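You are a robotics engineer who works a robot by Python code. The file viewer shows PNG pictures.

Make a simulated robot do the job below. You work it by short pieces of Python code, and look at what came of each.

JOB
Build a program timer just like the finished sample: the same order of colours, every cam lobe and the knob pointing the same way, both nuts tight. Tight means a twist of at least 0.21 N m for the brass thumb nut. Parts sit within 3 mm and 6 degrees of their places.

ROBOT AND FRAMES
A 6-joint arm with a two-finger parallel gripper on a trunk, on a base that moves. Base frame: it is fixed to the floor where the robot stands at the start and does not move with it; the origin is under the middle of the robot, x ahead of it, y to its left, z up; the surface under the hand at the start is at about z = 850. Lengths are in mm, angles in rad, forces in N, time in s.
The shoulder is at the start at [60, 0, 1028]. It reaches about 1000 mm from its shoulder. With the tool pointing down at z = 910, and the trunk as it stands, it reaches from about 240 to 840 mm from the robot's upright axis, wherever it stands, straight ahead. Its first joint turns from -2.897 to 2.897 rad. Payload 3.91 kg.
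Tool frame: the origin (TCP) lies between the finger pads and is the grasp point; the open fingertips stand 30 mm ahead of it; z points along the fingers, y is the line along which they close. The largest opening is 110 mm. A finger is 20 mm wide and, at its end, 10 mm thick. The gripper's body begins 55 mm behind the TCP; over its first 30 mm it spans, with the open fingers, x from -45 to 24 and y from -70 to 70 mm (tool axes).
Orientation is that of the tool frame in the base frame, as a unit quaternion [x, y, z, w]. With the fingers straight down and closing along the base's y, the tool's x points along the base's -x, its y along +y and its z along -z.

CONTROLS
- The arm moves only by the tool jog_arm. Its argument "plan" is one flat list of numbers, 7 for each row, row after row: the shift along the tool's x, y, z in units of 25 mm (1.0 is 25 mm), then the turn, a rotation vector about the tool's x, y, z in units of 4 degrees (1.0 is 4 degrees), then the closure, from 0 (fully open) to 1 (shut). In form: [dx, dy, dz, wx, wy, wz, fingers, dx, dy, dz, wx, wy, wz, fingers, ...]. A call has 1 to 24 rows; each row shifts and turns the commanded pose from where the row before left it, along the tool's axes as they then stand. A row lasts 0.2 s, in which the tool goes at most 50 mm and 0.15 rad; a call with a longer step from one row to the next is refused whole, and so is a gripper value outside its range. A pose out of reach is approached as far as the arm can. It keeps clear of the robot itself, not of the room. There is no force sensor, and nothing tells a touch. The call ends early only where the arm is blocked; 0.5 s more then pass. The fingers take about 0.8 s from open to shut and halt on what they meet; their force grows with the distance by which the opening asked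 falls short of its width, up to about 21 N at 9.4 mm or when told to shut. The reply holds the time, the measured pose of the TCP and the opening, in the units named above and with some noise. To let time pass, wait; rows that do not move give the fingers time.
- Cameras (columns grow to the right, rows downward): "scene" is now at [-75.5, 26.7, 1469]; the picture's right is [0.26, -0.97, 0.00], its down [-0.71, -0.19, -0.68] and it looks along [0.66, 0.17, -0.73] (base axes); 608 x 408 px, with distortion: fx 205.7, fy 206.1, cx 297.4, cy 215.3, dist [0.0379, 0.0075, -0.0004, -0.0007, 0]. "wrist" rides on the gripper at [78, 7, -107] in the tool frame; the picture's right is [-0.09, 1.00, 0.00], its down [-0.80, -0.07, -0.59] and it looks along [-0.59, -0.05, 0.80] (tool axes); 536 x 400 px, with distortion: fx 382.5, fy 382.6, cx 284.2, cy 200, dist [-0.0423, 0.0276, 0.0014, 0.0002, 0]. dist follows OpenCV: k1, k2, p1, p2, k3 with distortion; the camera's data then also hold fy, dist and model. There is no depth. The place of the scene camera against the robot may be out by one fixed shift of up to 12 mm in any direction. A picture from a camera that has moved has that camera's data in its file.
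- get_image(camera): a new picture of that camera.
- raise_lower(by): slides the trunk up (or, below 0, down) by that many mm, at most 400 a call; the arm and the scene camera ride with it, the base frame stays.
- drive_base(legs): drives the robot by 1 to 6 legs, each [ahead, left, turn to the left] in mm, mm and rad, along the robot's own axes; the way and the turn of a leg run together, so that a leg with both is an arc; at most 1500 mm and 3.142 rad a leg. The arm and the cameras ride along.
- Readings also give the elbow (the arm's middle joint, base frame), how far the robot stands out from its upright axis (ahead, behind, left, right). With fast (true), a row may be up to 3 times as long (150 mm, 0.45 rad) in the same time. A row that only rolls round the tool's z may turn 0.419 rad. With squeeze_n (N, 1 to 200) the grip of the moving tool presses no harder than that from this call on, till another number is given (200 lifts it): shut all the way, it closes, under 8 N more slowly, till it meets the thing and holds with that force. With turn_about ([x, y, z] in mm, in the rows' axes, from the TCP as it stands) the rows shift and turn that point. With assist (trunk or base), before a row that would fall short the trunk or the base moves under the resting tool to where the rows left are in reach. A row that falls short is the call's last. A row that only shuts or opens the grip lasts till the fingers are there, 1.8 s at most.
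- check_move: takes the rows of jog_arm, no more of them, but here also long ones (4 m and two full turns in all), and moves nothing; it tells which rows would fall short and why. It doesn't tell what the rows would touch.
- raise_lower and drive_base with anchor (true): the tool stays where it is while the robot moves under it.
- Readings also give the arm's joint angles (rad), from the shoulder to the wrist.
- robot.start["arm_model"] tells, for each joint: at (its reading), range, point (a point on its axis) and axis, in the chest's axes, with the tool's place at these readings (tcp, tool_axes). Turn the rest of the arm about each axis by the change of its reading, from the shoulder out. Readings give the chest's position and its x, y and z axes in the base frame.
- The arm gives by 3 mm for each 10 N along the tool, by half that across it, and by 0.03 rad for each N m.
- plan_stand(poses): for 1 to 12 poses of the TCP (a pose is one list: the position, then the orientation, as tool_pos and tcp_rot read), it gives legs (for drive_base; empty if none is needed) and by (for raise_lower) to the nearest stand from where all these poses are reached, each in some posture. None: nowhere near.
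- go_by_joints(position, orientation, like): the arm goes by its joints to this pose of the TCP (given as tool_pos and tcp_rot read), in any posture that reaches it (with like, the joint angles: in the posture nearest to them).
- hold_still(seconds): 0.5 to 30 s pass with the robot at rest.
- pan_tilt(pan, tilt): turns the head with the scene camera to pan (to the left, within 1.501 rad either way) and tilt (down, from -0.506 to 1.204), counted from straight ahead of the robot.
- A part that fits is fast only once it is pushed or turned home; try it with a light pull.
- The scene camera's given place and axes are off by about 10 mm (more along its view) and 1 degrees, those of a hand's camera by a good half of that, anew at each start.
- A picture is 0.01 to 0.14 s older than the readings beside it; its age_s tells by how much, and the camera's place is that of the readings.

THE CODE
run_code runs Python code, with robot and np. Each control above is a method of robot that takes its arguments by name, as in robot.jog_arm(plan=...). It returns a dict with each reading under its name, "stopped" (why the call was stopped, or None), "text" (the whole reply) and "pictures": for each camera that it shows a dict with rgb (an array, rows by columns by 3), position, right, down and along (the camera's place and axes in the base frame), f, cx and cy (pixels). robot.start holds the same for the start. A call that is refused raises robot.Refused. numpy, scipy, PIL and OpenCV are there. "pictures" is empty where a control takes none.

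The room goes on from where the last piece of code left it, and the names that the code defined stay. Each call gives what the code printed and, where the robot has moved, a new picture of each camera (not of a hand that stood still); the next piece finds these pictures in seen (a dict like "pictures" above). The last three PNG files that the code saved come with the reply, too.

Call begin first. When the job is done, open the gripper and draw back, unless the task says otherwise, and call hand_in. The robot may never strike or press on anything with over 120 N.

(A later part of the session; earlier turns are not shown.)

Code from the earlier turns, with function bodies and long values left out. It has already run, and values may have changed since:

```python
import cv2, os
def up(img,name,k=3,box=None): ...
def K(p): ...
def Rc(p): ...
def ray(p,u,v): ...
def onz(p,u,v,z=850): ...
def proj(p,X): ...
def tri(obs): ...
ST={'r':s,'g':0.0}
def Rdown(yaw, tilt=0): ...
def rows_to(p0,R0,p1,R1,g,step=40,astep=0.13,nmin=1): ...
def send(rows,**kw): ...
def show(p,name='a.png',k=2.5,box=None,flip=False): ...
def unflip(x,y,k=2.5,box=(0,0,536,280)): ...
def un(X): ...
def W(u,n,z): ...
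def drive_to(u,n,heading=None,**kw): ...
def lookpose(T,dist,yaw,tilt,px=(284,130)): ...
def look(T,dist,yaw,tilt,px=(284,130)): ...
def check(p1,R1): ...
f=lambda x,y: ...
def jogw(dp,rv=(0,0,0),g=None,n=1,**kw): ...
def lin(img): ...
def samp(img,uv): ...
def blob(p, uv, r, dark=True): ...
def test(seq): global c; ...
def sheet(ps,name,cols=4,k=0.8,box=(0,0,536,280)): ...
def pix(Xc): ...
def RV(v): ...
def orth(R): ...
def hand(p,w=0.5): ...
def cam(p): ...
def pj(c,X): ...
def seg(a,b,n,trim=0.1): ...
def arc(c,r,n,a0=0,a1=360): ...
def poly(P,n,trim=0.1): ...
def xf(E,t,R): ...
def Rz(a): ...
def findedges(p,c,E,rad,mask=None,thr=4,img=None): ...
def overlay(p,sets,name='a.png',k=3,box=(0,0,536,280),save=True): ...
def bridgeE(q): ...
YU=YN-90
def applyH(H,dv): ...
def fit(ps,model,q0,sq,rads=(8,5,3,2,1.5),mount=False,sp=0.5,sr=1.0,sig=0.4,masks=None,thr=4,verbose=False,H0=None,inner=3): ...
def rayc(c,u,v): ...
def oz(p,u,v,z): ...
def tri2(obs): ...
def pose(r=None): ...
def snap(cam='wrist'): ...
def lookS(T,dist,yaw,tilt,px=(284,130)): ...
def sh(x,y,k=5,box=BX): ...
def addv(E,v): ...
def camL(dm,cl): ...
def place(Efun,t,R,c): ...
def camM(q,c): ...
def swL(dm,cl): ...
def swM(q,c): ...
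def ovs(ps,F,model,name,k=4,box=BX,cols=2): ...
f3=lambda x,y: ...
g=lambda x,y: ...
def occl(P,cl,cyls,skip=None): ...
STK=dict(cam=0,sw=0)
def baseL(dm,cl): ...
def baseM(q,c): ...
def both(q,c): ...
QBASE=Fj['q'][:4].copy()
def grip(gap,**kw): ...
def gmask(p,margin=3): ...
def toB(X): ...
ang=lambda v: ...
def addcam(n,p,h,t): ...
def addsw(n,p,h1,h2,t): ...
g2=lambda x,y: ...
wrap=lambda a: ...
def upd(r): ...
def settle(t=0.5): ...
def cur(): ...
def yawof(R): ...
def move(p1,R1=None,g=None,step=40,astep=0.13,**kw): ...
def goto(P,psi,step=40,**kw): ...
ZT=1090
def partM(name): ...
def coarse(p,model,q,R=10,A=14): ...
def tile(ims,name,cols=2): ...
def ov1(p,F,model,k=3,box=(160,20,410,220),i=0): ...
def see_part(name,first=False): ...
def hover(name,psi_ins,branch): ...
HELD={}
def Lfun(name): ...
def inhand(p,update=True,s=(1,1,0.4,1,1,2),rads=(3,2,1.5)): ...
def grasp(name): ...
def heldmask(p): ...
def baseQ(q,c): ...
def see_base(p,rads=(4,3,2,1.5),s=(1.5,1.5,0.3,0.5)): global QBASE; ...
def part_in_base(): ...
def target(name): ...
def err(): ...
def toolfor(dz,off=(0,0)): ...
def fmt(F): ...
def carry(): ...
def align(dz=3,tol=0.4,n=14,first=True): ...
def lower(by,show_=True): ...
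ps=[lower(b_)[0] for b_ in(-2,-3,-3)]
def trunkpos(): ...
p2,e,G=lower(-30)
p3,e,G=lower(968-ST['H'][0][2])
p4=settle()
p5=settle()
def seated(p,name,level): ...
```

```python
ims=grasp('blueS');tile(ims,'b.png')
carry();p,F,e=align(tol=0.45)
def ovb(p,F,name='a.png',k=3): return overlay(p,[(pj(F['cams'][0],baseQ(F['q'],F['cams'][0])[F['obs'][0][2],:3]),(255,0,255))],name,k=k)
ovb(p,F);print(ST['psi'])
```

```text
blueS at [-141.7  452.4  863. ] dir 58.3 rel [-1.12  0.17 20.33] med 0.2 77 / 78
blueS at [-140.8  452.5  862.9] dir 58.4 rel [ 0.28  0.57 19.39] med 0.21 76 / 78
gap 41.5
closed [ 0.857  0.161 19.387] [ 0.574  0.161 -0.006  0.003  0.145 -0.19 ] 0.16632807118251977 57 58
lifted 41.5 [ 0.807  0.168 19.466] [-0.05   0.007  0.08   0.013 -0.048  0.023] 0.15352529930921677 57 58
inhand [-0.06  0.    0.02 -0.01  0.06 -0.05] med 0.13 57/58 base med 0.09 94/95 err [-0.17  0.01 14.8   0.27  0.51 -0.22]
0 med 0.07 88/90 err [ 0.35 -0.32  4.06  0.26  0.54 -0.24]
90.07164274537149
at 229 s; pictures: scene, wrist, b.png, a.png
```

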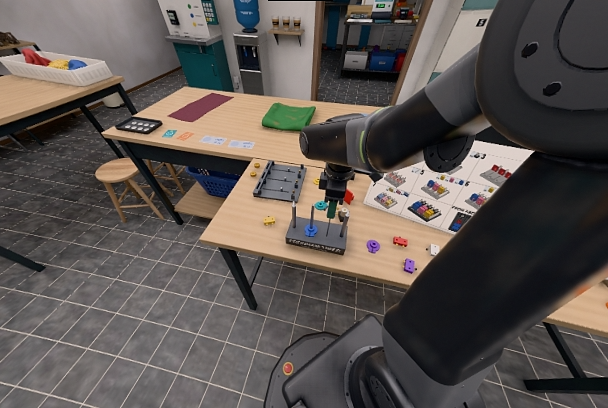

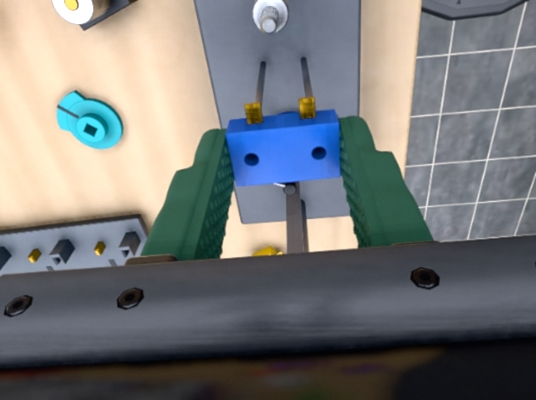

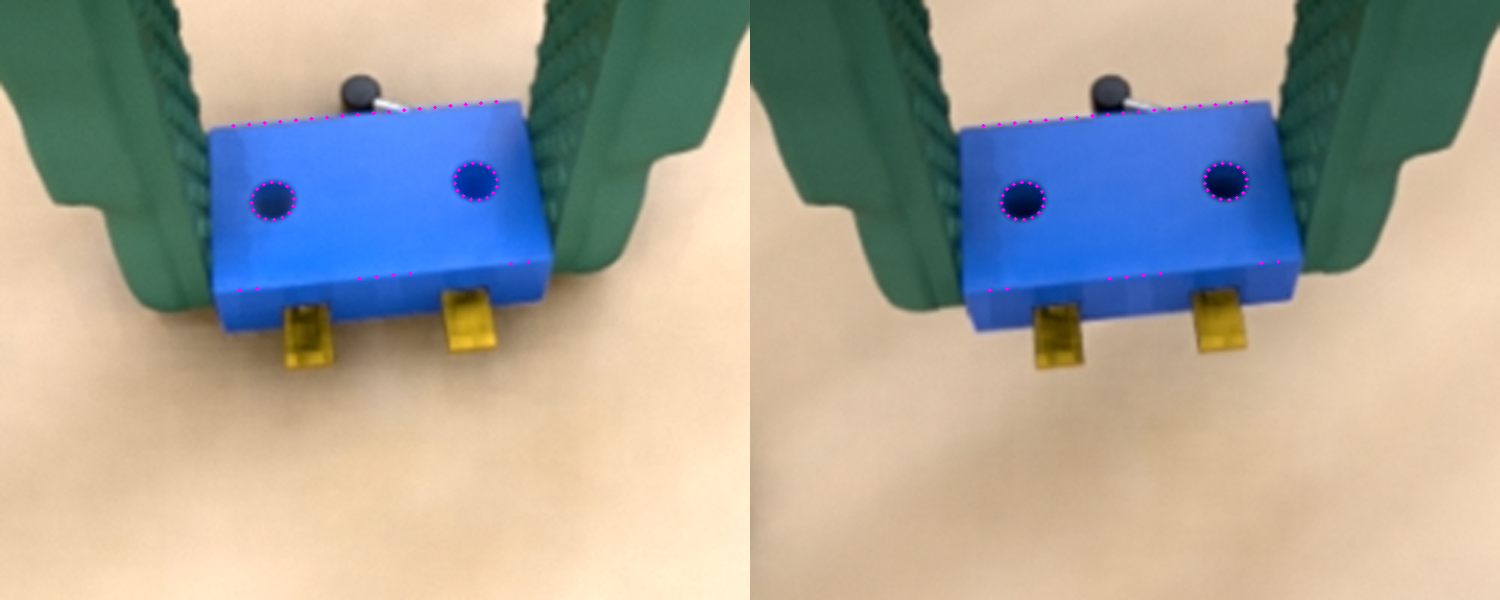

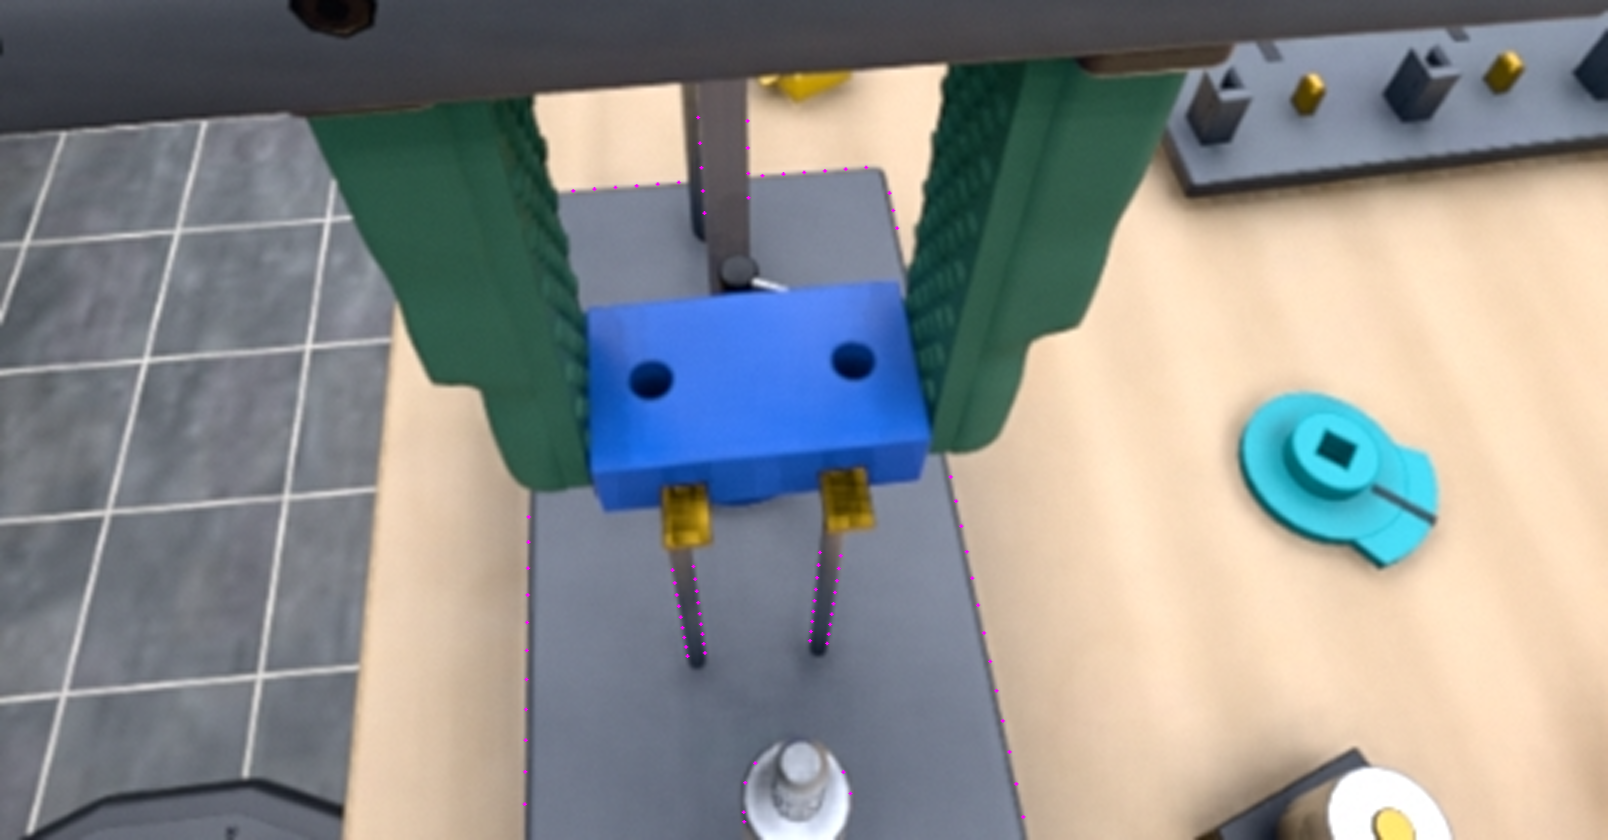

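```python
def insert():
    name=HELD['name'];isC=name[-1]=='C';lev=STK['cam' if isC else 'sw'];e=err();T,_=target(name)
    room=T[2]-13*lev
    p,e2,G=lower(-(e[2]+3.0))
    assert e2[2]<-1.6 and np.abs(G['d'][:3]).max()<0.7 and np.abs(G['d'][3:]).max()<2.5,'not in'
    ims=[p]
    zmin=968 if (isC or abs(ST['psi']-90)>3) else 951
    def left(e): return min(ST['H'][0][2]-zmin,e[2]+room-1.0)
    if left(e2)>22:
        p,e2,G=lower(-14);assert e2[2]<-14 and np.abs(G['d'][:3]).max()<0.9,'jam';ims.append(p)
    p,e2,G=lower(-left(e2));ims.append(p)
    grip(33 if isC else 51);p=settle();ims.append(p)
    HELD.clear();STK['cam' if isC else 'sw']+=1
    seated(p,name,lev)
    upd(robot.raise_lower(by=float(trunkpos()-96)))
    goto(np.r_[cur()[0][:2],ZT],ST['psi']);p=settle();seated(p,name,lev);ims.append(p)
    print('base',un(QBASE[:3]),QBASE[3]-YU)
    return ims
ims=insert();sheet(ims[-4:],'a.png',2,2,(70,0,500,270))
```

```text
trunk -7.058675088645359 [-436.0, 104.0] med 0.09 82/85 err [ 0.39  0.11 -3.3  -0.22  0.52 -0.24] slip [-0.08 -0.01  0.15 -0.19  0.24  0.1 ] med 0.14 57/58 [-1.379, 0.356, 0.0, 1.688, 0.002, 1.098, -0.955]
trunk -14 [-422.0, 118.0] med 0.11 75/79 err [ -0.13  -0.19 -17.02  -0.23   0.47  -0.24] slip [ 0.   -0.02  0.09 -0.22  0.43  0.13] med 0.15 45/53 [-1.381, 0.358, 0.0, 1.689, 0.002, 1.094, -0.953]
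trunk -62.85598113107119 [-360.0, 180.0] med 0.17 63/71 err [ -0.5    0.29 -79.82   0.01   0.44  -0.24] slip [ 0.07 -0.04 -0.11 -0.5   0.1   0.42] med 0.30 31/45 [-1.379, 0.358, 0.0, 1.688, 0.002, 1.096, -0.955]
blueS seat [55.91  0.08 14.73] expected top 13 yaw err -2.1 med 0.49 33/51
blueS seat [55.8   0.06 13.94] expected top 13 yaw err -0.3 med 0.13 75/77
base [112.342 399.445 891.752] 0.18286101408504862
at 237 s; pictures: scene, wrist, a.png
```

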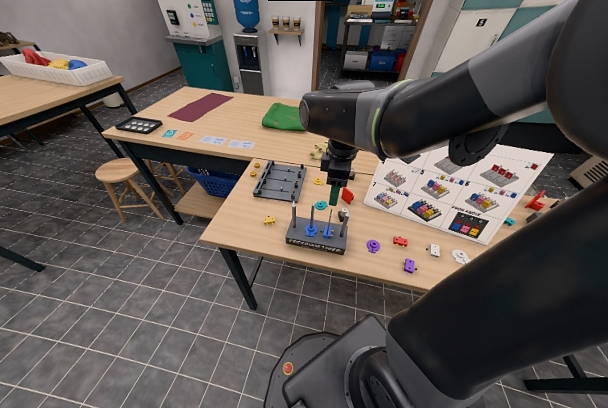

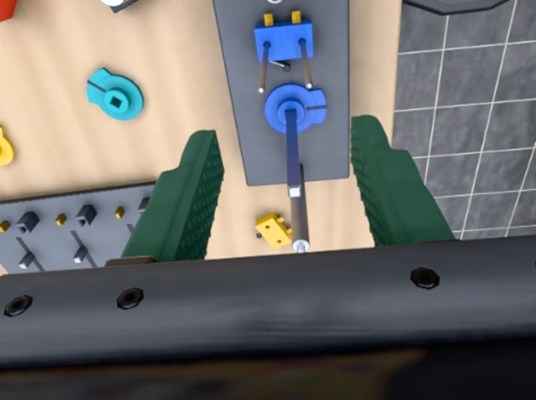

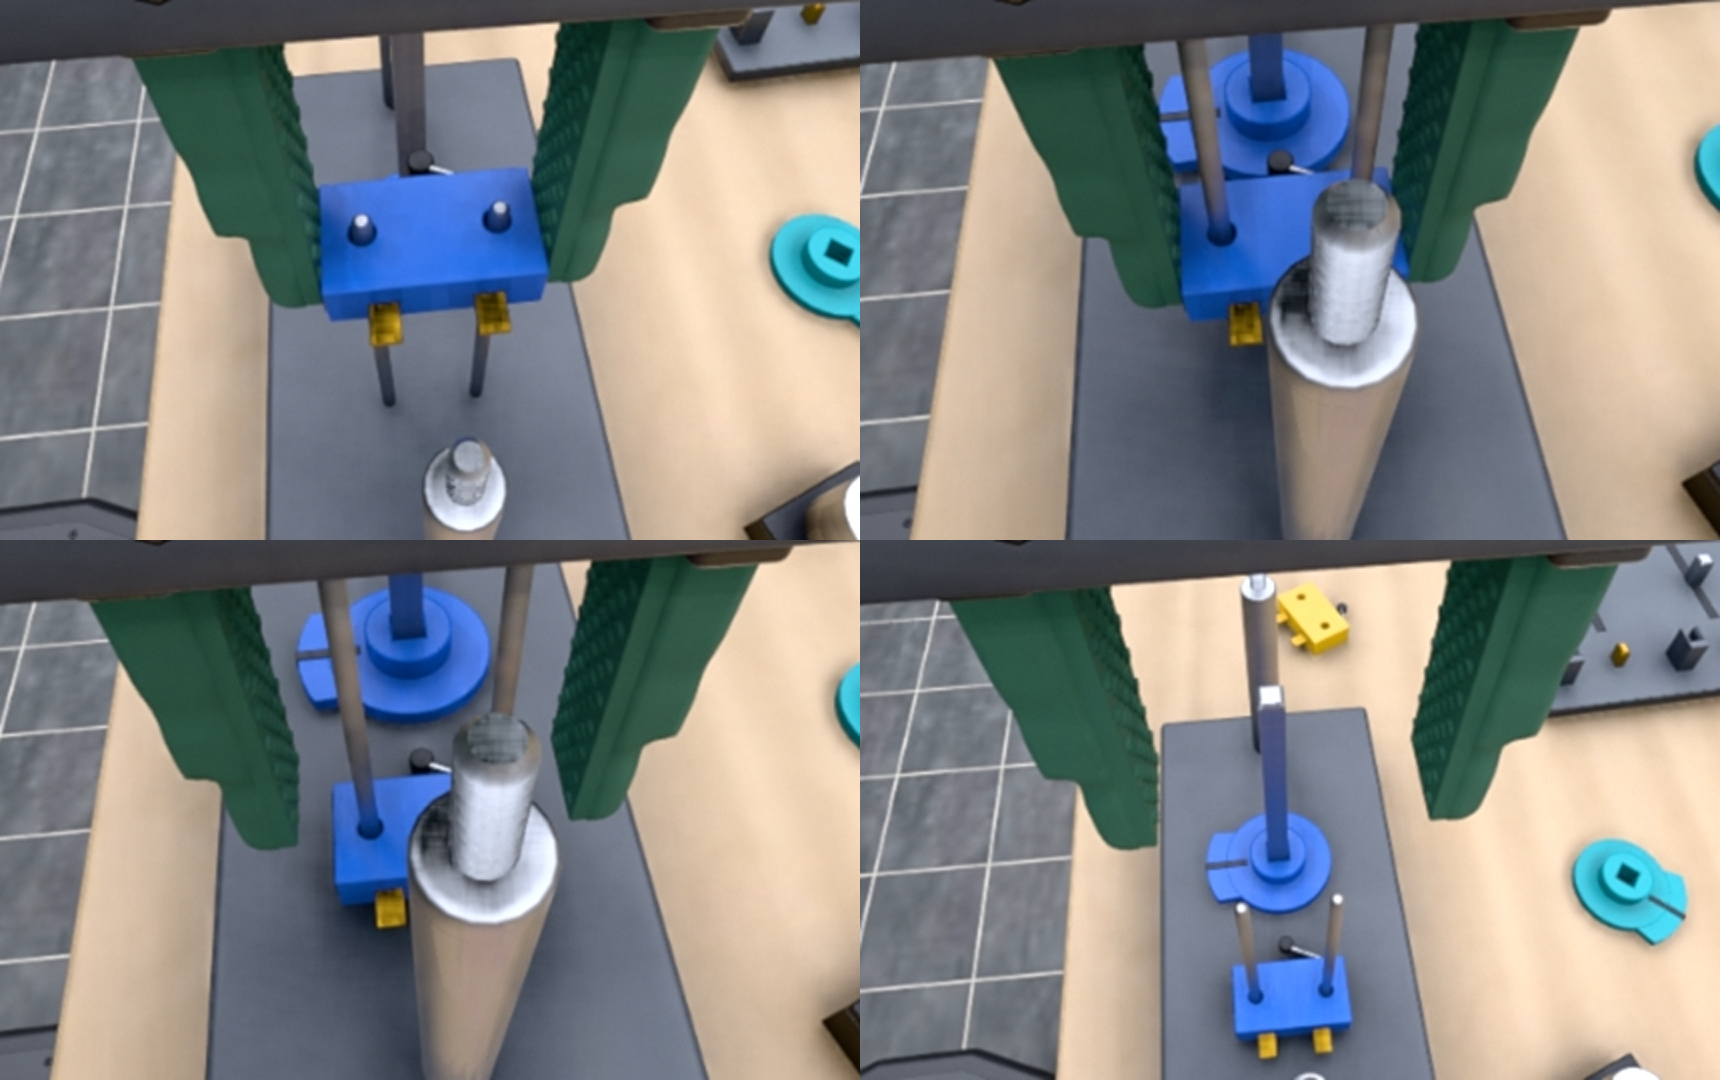

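```python
ims=hover('yellowC',0,148);ims+=grasp('yellowC');tile(ims,'a.png')
```

```text
yellowC at [ 83.9 710.7 862.9] dir -32.8 rel [-1.22 -2.72 71.35] med 0.07 81 / 81
yellowC at [ 82.4 710.6 863. ] dir -32.7 rel [-1.57 -0.12 39.1 ] med 0.07 79 / 79
yellowC at [ 83.3 711.1 862.8] dir -32.8 rel [ 0.38  0.64 22.68] med 0.14 59 / 62
gap 21.7
closed [ 0.291  0.044 22.794] [-0.09   0.044  0.112  0.075  0.013  0.31 ] 0.17706163243352252 52 54
lifted 21.7 [ 0.275  0.04  22.878] [-0.015 -0.005  0.084 -0.366  0.092  0.026] 0.22026558770000182 53 54
at 247 s; pictures: scene, wrist, a.png
```

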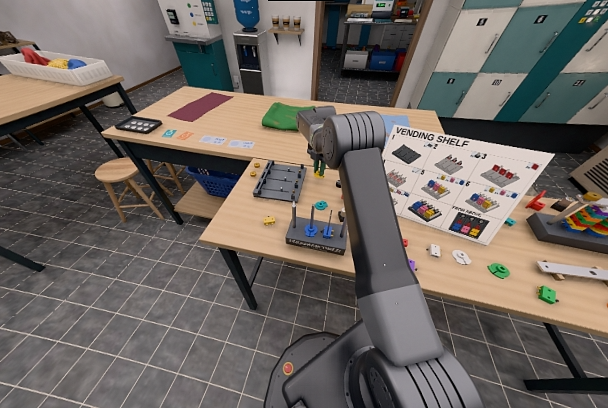

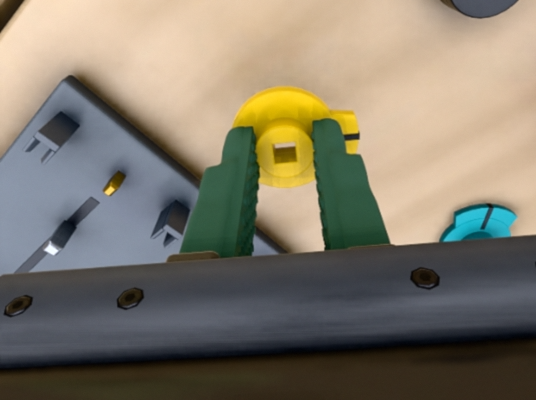

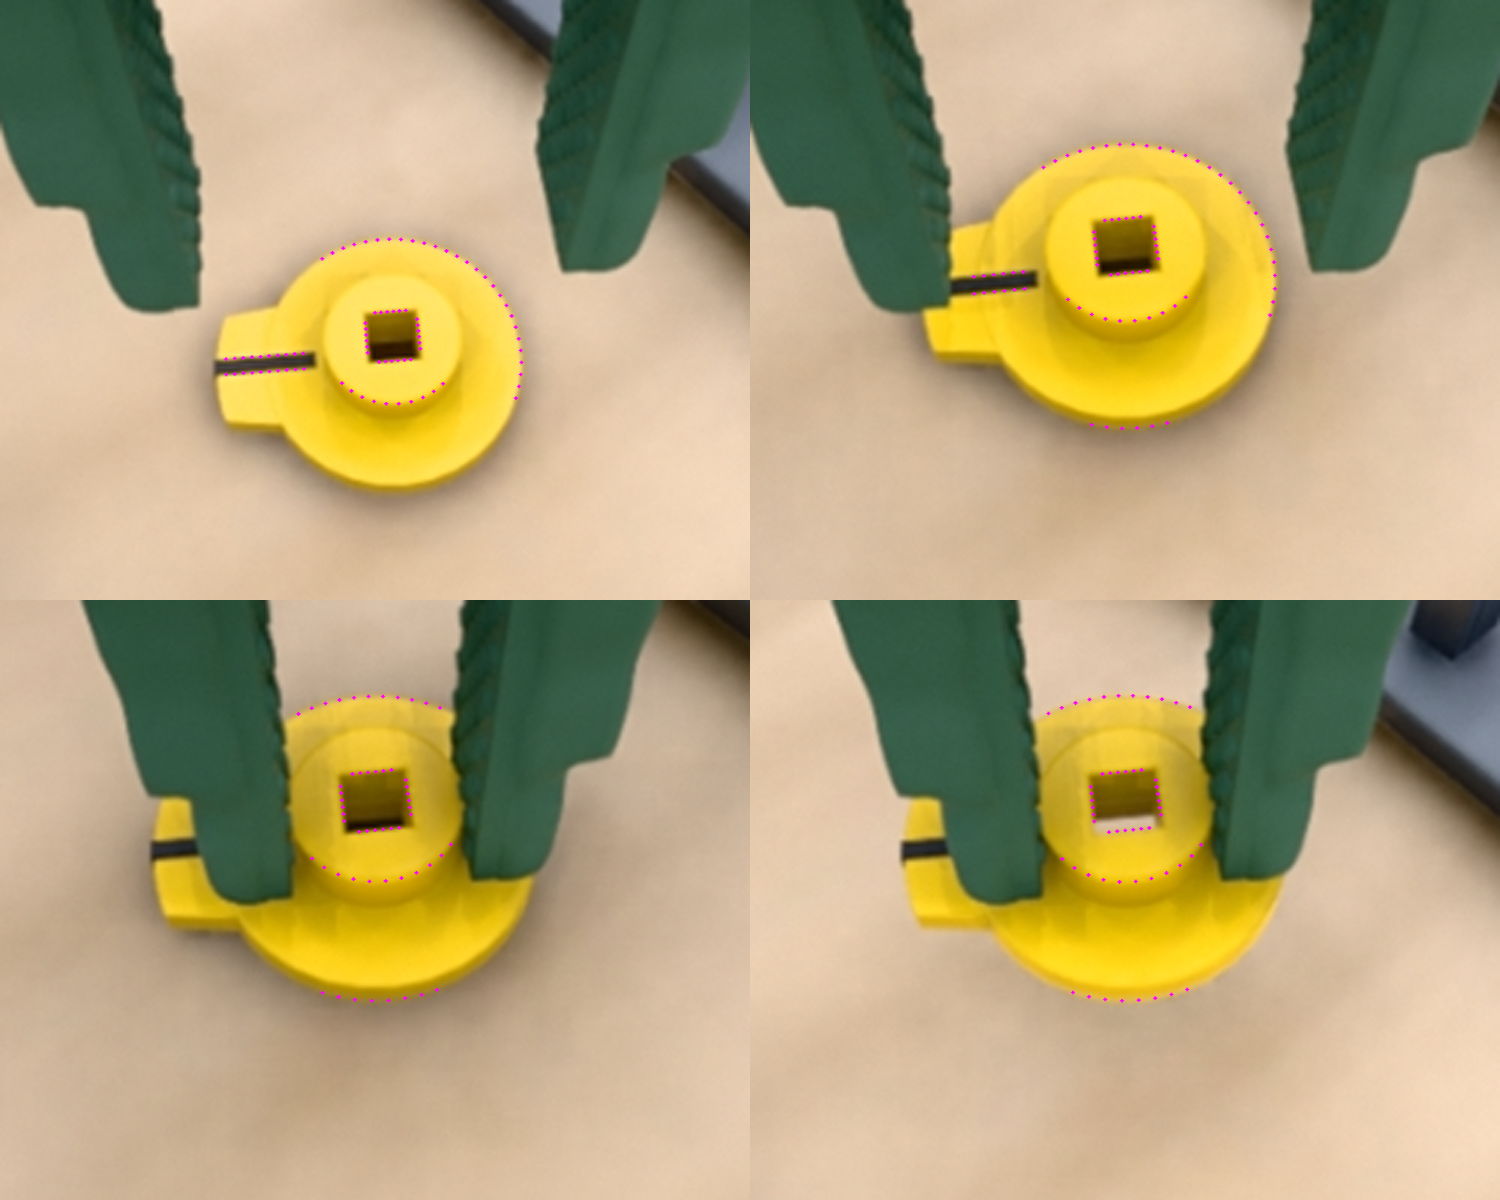

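```python
def put():
    carry();align(tol=0.45);ims=insert();sheet(ims[-4:],'a.png',2,1.6,(70,0,500,270))
put()
```

```text
inhand [-0.25  0.09 -0.04 -0.17  0.01  0.53] med 0.18 52/53 base med 0.12 174/185 err [ 1.39 -0.24 17.39  0.22 -0.41 -0.44]
0 med 0.13 174/183 err [ 0.08  0.43  2.21  0.23 -0.06 -0.3 ]
trunk -5.210099559320241 [-438.0, 102.0] med 0.14 171/181 err [-0.28  0.43 -2.71  0.23 -0.04 -0.25] slip [ 0.03 -0.02 -0.1  -0.01  0.07  1.59] med 0.19 51/51 [-1.484, 0.386, 0.0, 1.58, 0.003, 1.176, 0.73]
trunk -14 [-424.0, 116.0] med 0.14 162/174 err [  0.2    0.08 -16.47   0.24   0.02  -0.27] slip [ 0.05  0.02 -0.02 -0.24  0.13  0.76] med 0.25 44/50 [-1.484, 0.386, 0.0, 1.585, 0.003, 1.169, 0.73]
trunk -67.92846179116668 [-356.0, 184.0] med 0.23 128/145 err [  0.2    0.47 -84.25   0.21  -0.02  -0.29] slip [ 0.19 -0.29 -0.13 -0.45 -0.23 -0.21] med 0.33 38/42 [-1.484, 0.386, 0.0, 1.58, 0.005, 1.175, 0.728]
yellowC seat [-0.16 -0.25 27.83] expected top 26 yaw err 1.7 med 0.16 39/47
yellowC seat [-0.02 -0.06 27.75] expected top 26 yaw err 0.9 med 0.10 49/56
base [111.898 399.771 891.7  ] 0.253897288128222
at 265 s; pictures: scene, wrist, a.png
```

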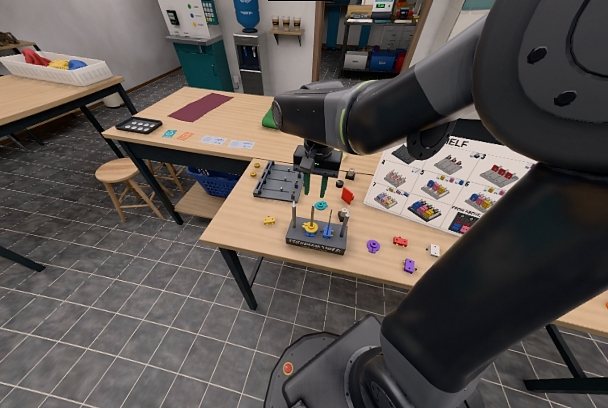

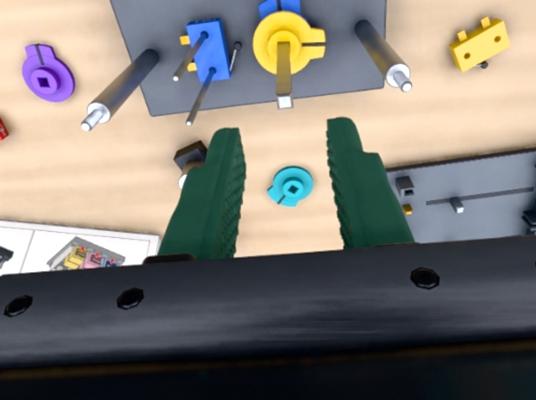

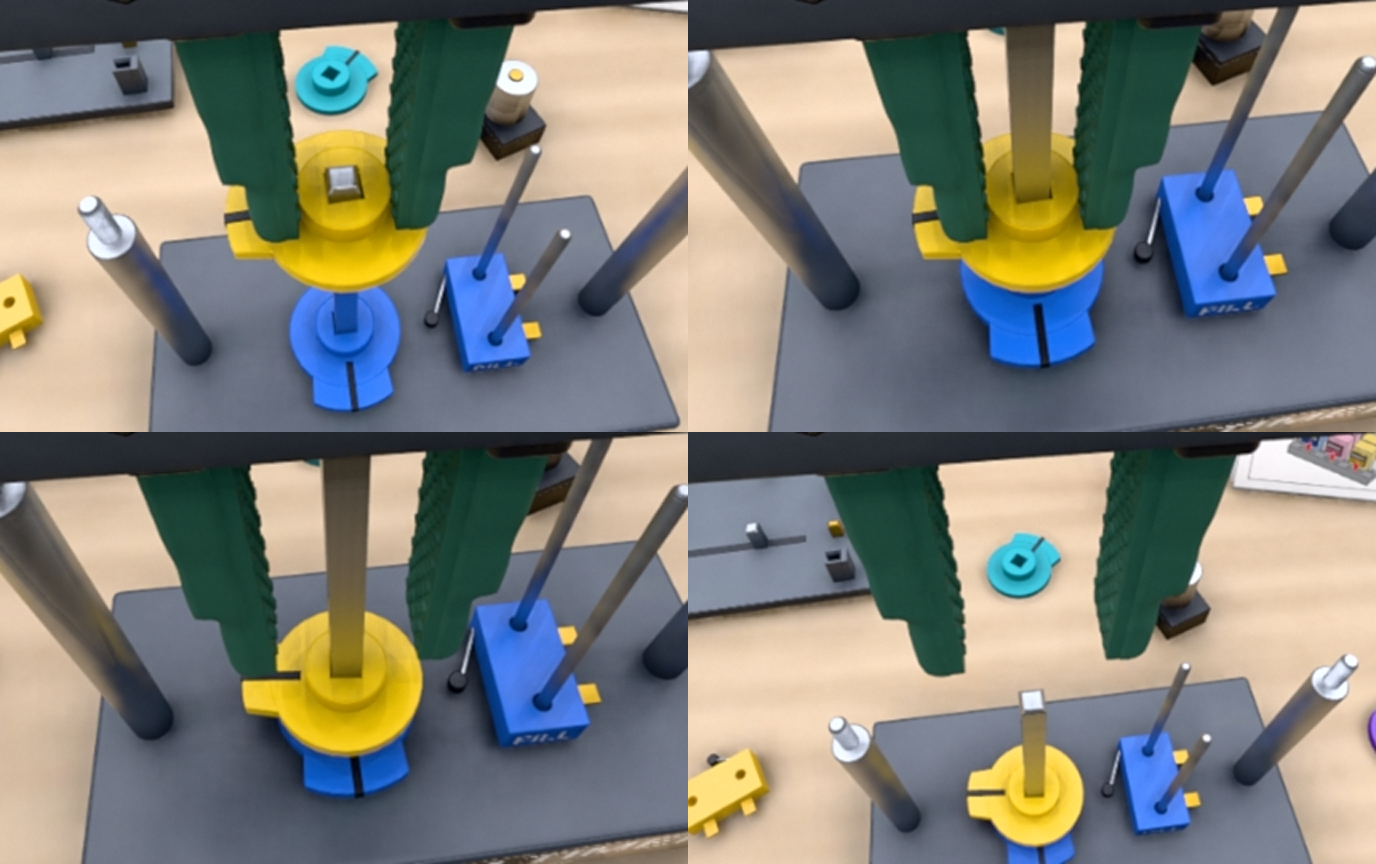

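```python
def insert():
    name=HELD['name'];isC=name[-1]=='C';lev=STK['cam' if isC else 'sw'];e=err();T,_=target(name)
    room=T[2]-13*lev-Z0[name[-1]]
    p,e2,G=lower(-(e[2]+3.0))
    assert e2[2]<-1.6 and np.abs(G['d'][:3]).max()<0.7 and np.abs(G['d'][3:5]).max()<2.5,'not in'
    ims=[p]
    zmin=968 if (isC or abs(ST['psi']-90)>3) else 951
    def left(e): return min(ST['H'][0][2]-zmin,e[2]+room-0.8)
    if left(e2)>22:
        p,e2,G=lower(-14);assert e2[2]<-14 and np.abs(G['d'][:3]).max()<0.9,'jam';ims.append(p)
    p,e2,G=lower(-left(e2));ims.append(p)
    grip(32 if isC else 51);p=settle();ims.append(p)
    HELD.clear();STK['cam' if isC else 'sw']+=1
    seated(p,name,lev)
    upd(robot.raise_lower(by=float(trunkpos()-96)))
    goto(np.r_[cur()[0][:2],ZT],ST['psi']);p=settle();seated(p,name,lev);ims.append(p)
    print('base',un(QBASE[:3]),QBASE[3]-YU)
    return ims
Z0=dict(C=1.3,S=1.0)
def seated(p,name,level):
    F=see_base(p);T,y=target(name);Bm=Rz(QBASE[3]);q=np.r_[QBASE[:3]+Bm@[T[0],T[1],13*(level+1)+1],QBASE[3]+y];M=partM(name)
    G=fit([p],M,q,[.3,.3,3,4],rads=(4,3,2,1.5),sp=1e-3,sr=1e-3,H0=[F['H'][0]])
    print(name,'seat',toB(G['q'][:3]).round(2),'expected top',13*(level+1)+1,'yaw err',round(wrap(G['q'][3]-QBASE[3]-y),1),fmt(G));return G,M
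def fetch(name,pi,br):
    ims=hover(name,pi,br);ims+=grasp(name);tile([cv2.resize(i,None,fx=.55,fy=.55,interpolation=cv2.INTER_AREA) for i in ims],'b.png',4)
fetch('yellowS',90,25);put()
```

```text
yellowS at [-55.4 433.6 863. ] dir -63.9 rel [ 1.04  4.03 71.1 ] med 0.15 77 / 78
yellowS at [-55.1 432.9 863. ] dir -64.1 rel [-0.57  0.76 40.17] med 0.13 77 / 78
yellowS at [-54.7 432.8 863.1] dir -64.1 rel [-0.02 -0.4  19.44] med 0.21 78 / 78
gap 41.3
closed [ 0.13   0.069 19.328] [ 0.149  0.069 -0.112 -0.003  0.225 -0.348] 0.18087154824636337 54 58
lifted 41.3 [ 0.225  0.114 19.178] [ 0.095  0.045 -0.149  0.009  0.266 -0.034] 0.12774945344590066 56 58
inhand [-0.01 -0.02 -0.09  0.01  0.15 -0.01] med 0.08 56/58 base med 0.10 74/87 err [-2.96 -0.68 14.54  0.1   0.95  0.  ]
0 med 0.11 74/81 err [-0.07 -0.49  3.61  0.08  0.24 -0.1 ]
1 med 0.08 74/82 err [-0.01  0.53  2.9   0.12  0.31 -0.04]
2 med 0.09 73/82 err [-0.02  0.5   2.9   0.12  0.31 -0.04]
3 med 0.10 77/88 err [ 0.76 -0.82  3.08  0.09  0.3  -0.16]
4 med 0.09 79/87 err [ 0.79 -0.69  2.97  0.1   0.31 -0.09]
5 med 0.10 75/81 err [-0.34  0.1   2.15  0.12  0.34 -0.04]
trunk -5.150246349638081 [-439.0, 101.0] med 0.09 70/77 err [-0.06  0.33 -2.5   0.1   0.28 -0.06] slip [ 0.13  0.01 -0.16  0.06  0.55 -0.01] med 0.15 55/58 [-1.382, 0.361, 0.0, 1.693, -0.007, 1.089, -0.958]
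trunk -14 [-425.0, 115.0] med 0.12 63/73 err [ -0.61  -0.11 -16.76   0.06   0.35  -0.12] slip [ 0.2   0.01 -0.2  -0.17  0.85  0.07] med 0.10 51/56 [-1.384, 0.361, 0.0, 1.695, -0.007, 1.086, -0.956]
trunk -62.70239074200083 [-363.0, 177.0] med 0.14 35/39 err [ -0.59   0.36 -78.61   0.19   0.3    0.01] slip [-0.22  0.12  0.09 -0.43  0.21  1.03] med 0.26 37/47 [-1.382, 0.361, 0.0, 1.693, -0.007, 1.087, -0.958]
yellowS seat [55.86  0.18 28.21] expected top 27 yaw err 1.0 med 0.27 54/65
yellowS seat [56.33  0.11 27.45] expected top 27 yaw err -0.1 med 0.12 74/77
base [111.924 399.316 891.761] 0.2638369411337962
at 294 s; pictures: scene, wrist, b.png, a.png
```

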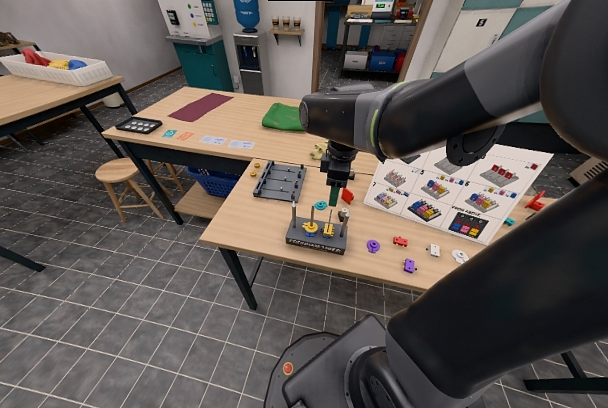

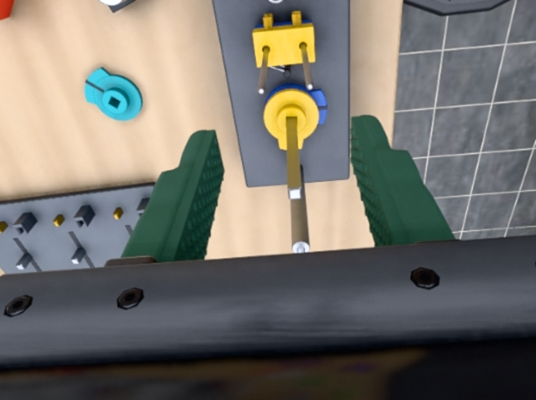

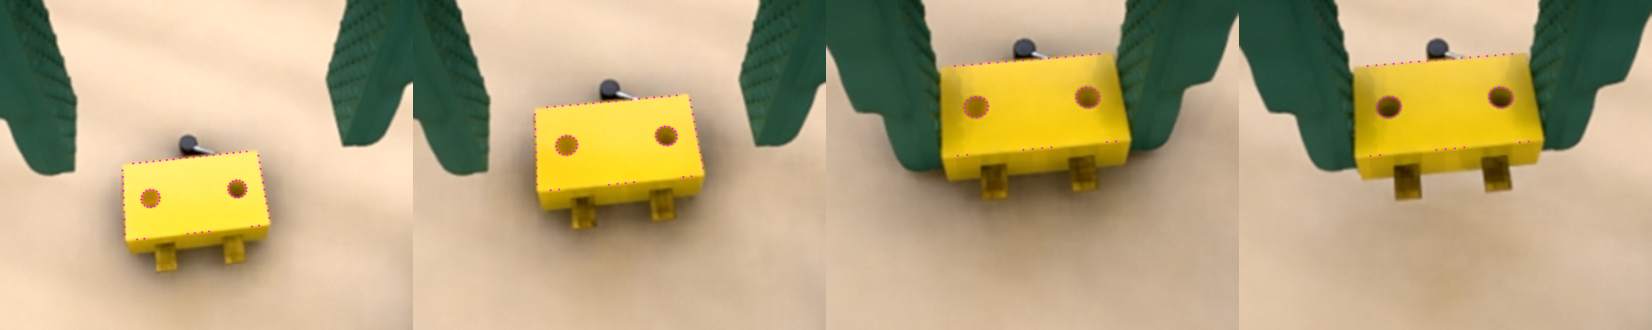

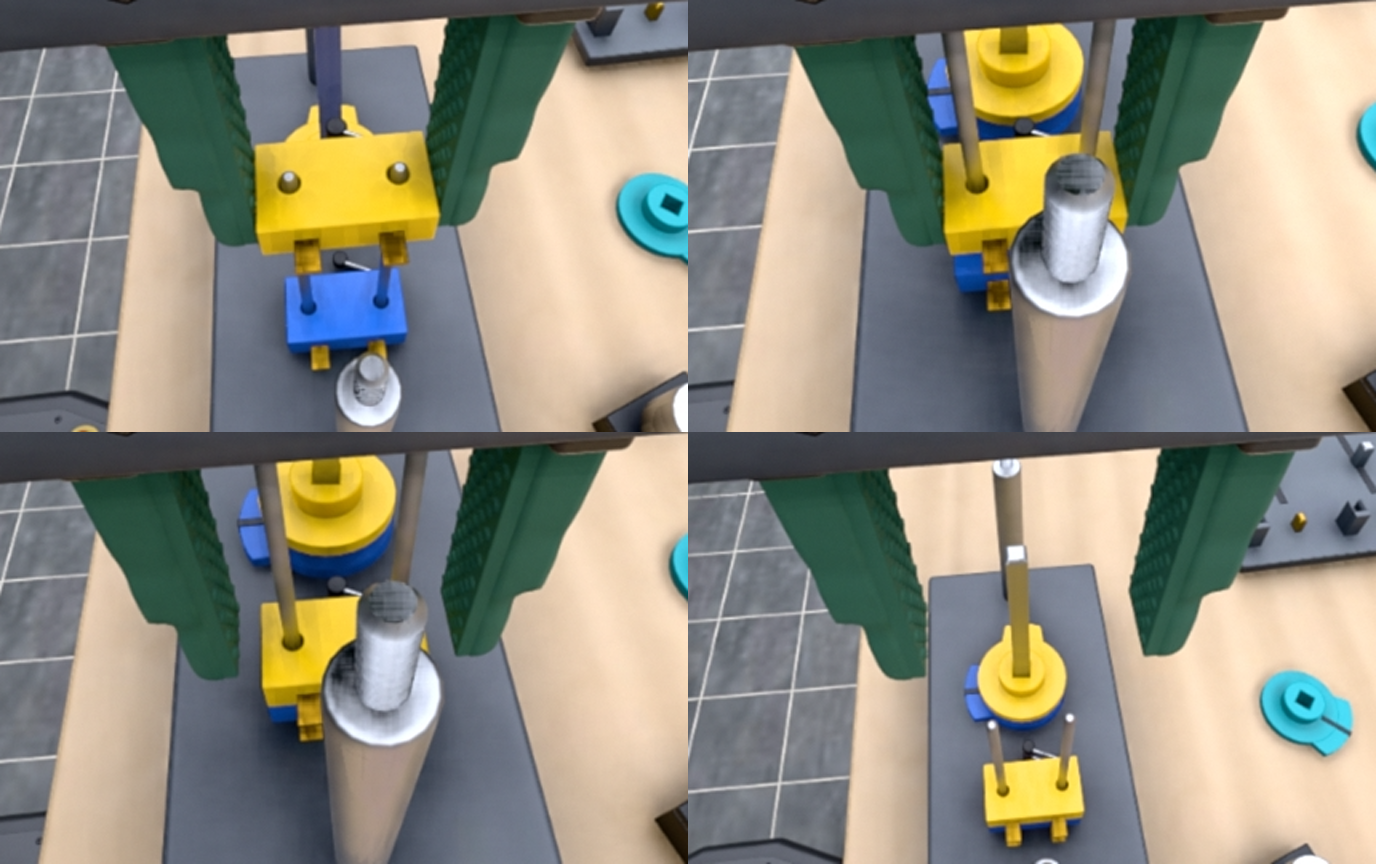

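```python
def robu():
    x,y,h=ST['r']['robot x, y, heading'];return un(np.array([x,y,0]))
def home(psi=None):
    hp,_=cur()
    if hp[2]<ZT-5: goto(np.r_[hp[:2],ZT],ST['psi'])
    goto(W(robu()[0]+30,335,ZT),ST['psi'] if psi is None else psi)
def stand(u,psi=0,n=-5):
    home(psi);r=drive_to(u,n);assert not r['stopped']
stand(680)
fetch('redC',0,-85)
```

```text
None [463.7, -494.4, 0.009] [733.6, -278.8, 1089.5]
redC at [1063.8  466.6  863. ] dir -83.1 rel [ 0.88  3.02 72.22] med 0.14 79 / 79
redC at [1064.1  466.7  862.8] dir -83.2 rel [-0.51 -0.69 39.38] med 0.24 71 / 78
redC at [1063.2  466.3  862.9] dir -83.1 rel [ 0.21 -0.93 22.98] med 0.3 49 / 62
redC at [1063.9  466.   862.9] dir -83.0 rel [-0.2  -0.69 23.19] med 0.3 50 / 60
gap 21.5
closed [-0.572 -0.106 23.258] [-0.371 -0.106  0.069 -0.155  0.109 -0.774] 0.2532726673350077 45 51
lifted 21.5 [-0.703 -0.022 23.394] [-0.131  0.084  0.136 -0.261  0.125 -0.014] 0.20783526274186076 42 55
at 312 s; pictures: scene, wrist, b.png
```

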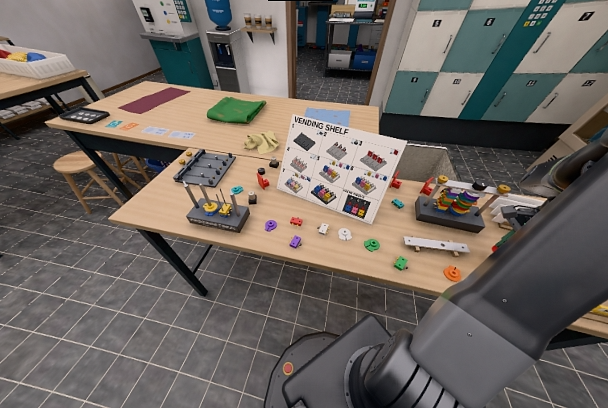

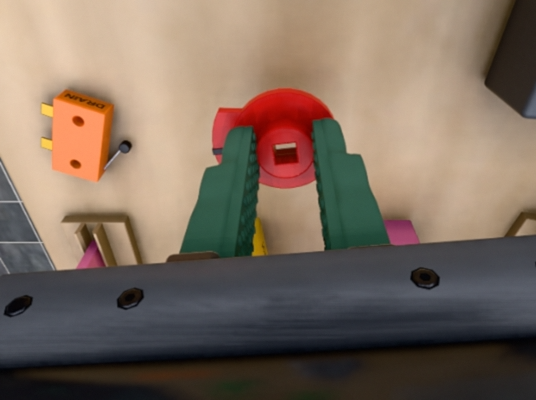

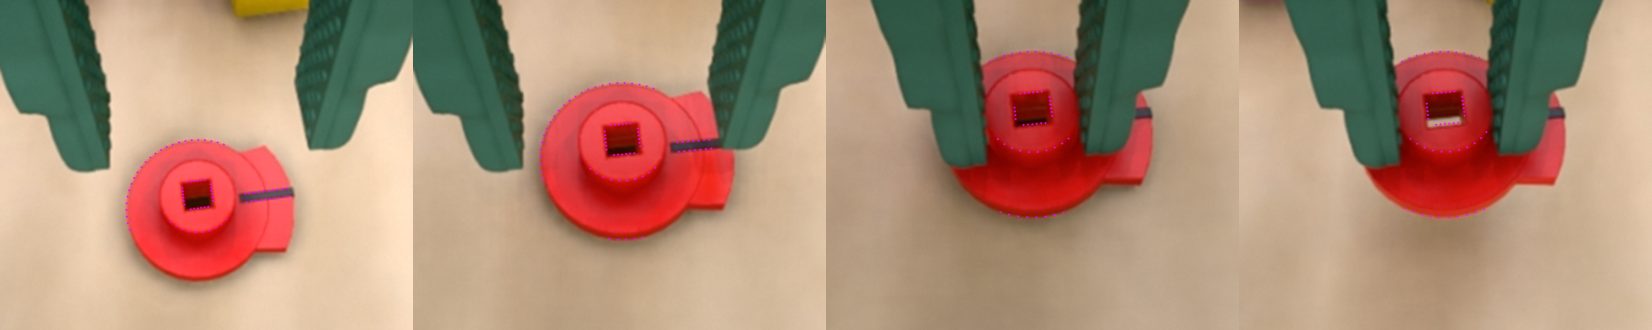

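```python
stand(300);put()
```

```text
None [197.1, -232.0, 0.016] [468.8, -8.2, 1089.9]
inhand [ 0.08  0.27  0.04  0.24 -0.04 -0.1 ] med 0.28 50/54 base med 0.13 167/174 err [-0.36  1.7  13.42  0.24  0.43  0.36]
0 med 0.15 162/169 err [-0.55  0.2   2.24 -0.06  0.04  0.25]
1 med 0.14 162/170 err [-0.03 -1.01  2.72 -0.05  0.04  0.24]
2 med 0.17 164/171 err [ 0.01  0.49  2.53 -0.07  0.08  0.25]
3 med 0.17 164/171 err [ 0.    0.46  2.57 -0.06  0.07  0.25]
4 med 0.17 162/170 err [ 0.01  0.47  2.57 -0.06  0.08  0.25]
5 med 0.15 162/171 err [ 0.43  0.02  2.69 -0.07  0.04  0.26]
trunk -5.685219477711769 [-438.0, 102.0] med 0.15 161/168 err [ 0.21 -0.07 -2.67 -0.06  0.18  0.28] slip [-0.07 -0.08  0.22  0.3  -0.44  0.26] med 0.25 50/53 [-1.464, 0.393, 0.0, 1.574, -0.003, 1.175, 0.707]
trunk -14 [-424.0, 116.0] med 0.17 155/166 err [  0.15  -0.14 -17.19  -0.08   0.08   0.22] slip [-0.11 -0.22  0.43  0.45 -0.39  0.18] med 0.26 47/52 [-1.464, 0.393, 0.0, 1.574, -0.005, 1.175, 0.709]
trunk -67.72192270723167 [-356.0, 184.0] med 0.24 120/135 err [  0.26  -0.21 -83.92  -0.06   0.11   0.19] slip [-0.08 -0.03  0.49  0.85 -0.65 -0.43] med 0.25 37/43 [-1.464, 0.389, 0.0, 1.571, -0.003, 1.182, 0.709]
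redC seat [-0.12  0.12 39.69] expected top 40 yaw err 0.2 med 0.34 36/41
redC seat [ 0.3   0.01 39.67] expected top 40 yaw err -0.3 med 0.11 56/66
base [111.696 399.461 891.608] 0.20159382052074903
at 338 s; pictures: scene, wrist, a.png
```

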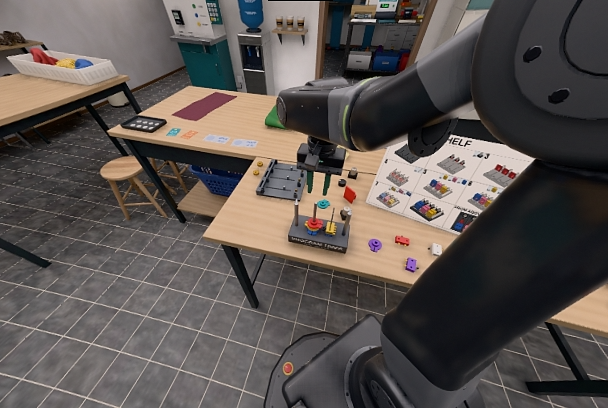

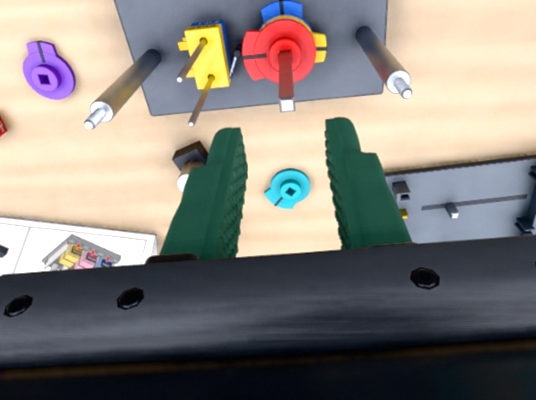

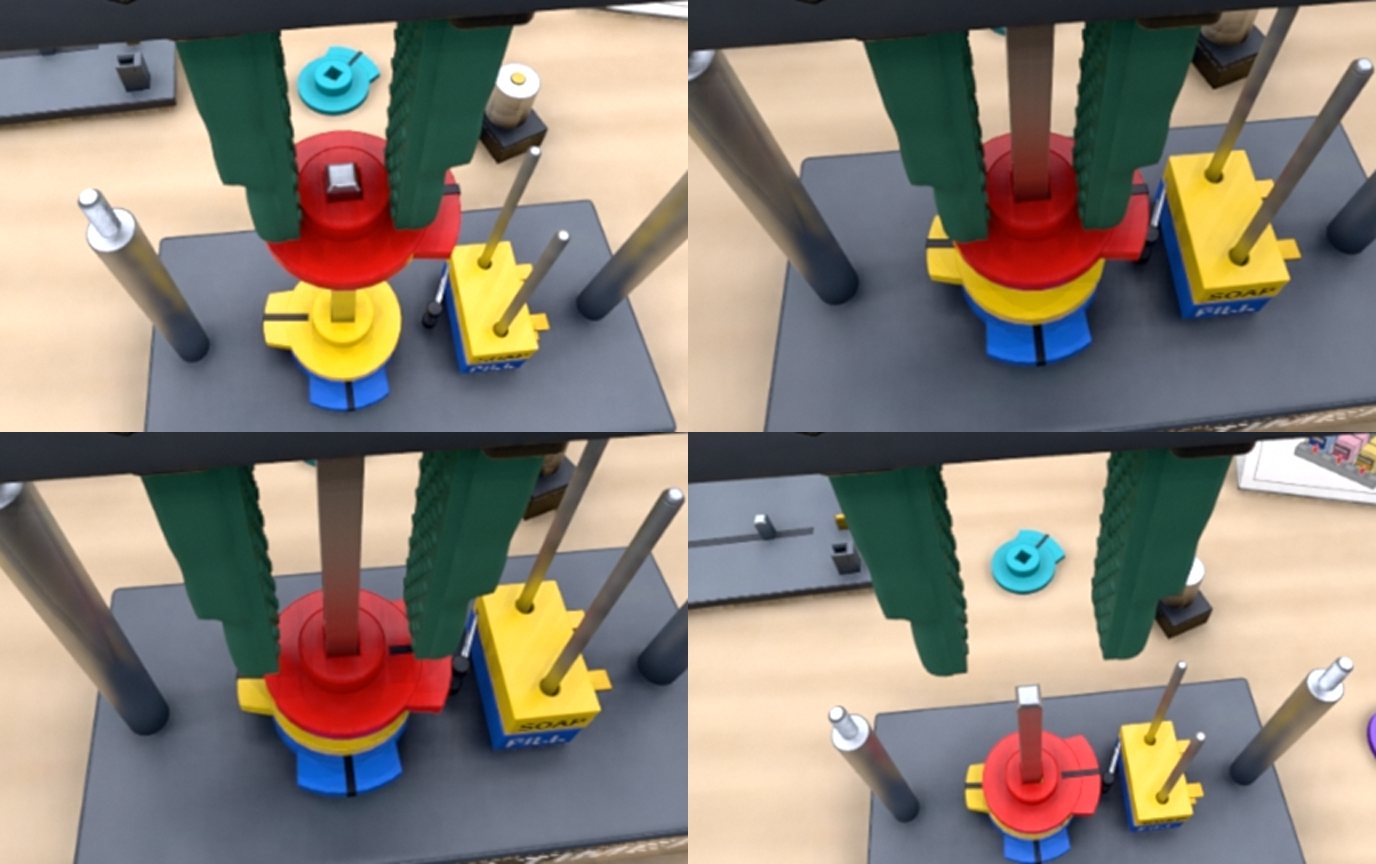

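```python
fetch('redS',90,-5);put()
```

```text
redS at [418.  453.8 863.2] dir -94.5 rel [ 2.07 -2.55 71.43] med 0.14 78 / 78
redS at [418.2 452.5 863.1] dir -94.5 rel [-0.19  0.97 39.35] med 0.12 78 / 78
redS at [418.1 452.5 863.2] dir -94.4 rel [ 0.88  0.62 19.49] med 0.21 77 / 78
gap 41.7
closed [ 0.823  0.125 19.4  ] [-0.061  0.125 -0.089 -0.007  0.221 -0.012] 0.2517138596399493 56 58
lifted 41.7 [ 0.797  0.139 19.439] [-0.025  0.013  0.04  -0.013  0.028 -0.06 ] 0.15323998569086575 57 58
inhand [ 0.01 -0.02 -0.04 -0.    0.13 -0.02] med 0.12 57/58 base med 0.07 82/87 err [-0.87 -1.42 14.42  0.05  0.54 -0.16]
0 med 0.10 74/79 err [ 0.34  0.04  2.56  0.04  0.56 -0.21]
trunk -5.561796123350348 [-439.0, 101.0] med 0.08 63/70 err [-0.1  -0.15 -2.37  0.04  0.45  0.03] slip [ 0.01  0.   -0.   -0.25  0.47  0.1 ] med 0.13 53/57 [-1.356, 0.368, 0.0, 1.677, 0.002, 1.094, -0.967]
trunk -14 [-425.0, 115.0] med 0.13 56/62 err [  0.71   0.54 -16.14   0.09   0.47   0.05] slip [ 0.07  0.05 -0.07 -0.19  0.71  0.09] med 0.16 46/52 [-1.354, 0.37, 0.0, 1.677, 0.002, 1.093, -0.969]
trunk -62.85915680205406 [-362.0, 178.0] med 0.18 62/69 err [ -0.27  -0.14 -79.     0.3    0.48   0.07] slip [-0.03  0.06  0.16 -0.73  1.24  0.33] med 0.28 36/49 [-1.354, 0.37, 0.0, 1.681, 0.002, 1.089, -0.969]
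redS seat [55.86  0.23 41.49] expected top 40 yaw err -0.1 med 0.38 51/66
redS seat [56.16  0.27 41.12] expected top 40 yaw err 0.0 med 0.13 74/77
base [111.989 398.78  891.687] 0.20443130833039191
at 365 s; pictures: scene, wrist, b.png, a.png
```

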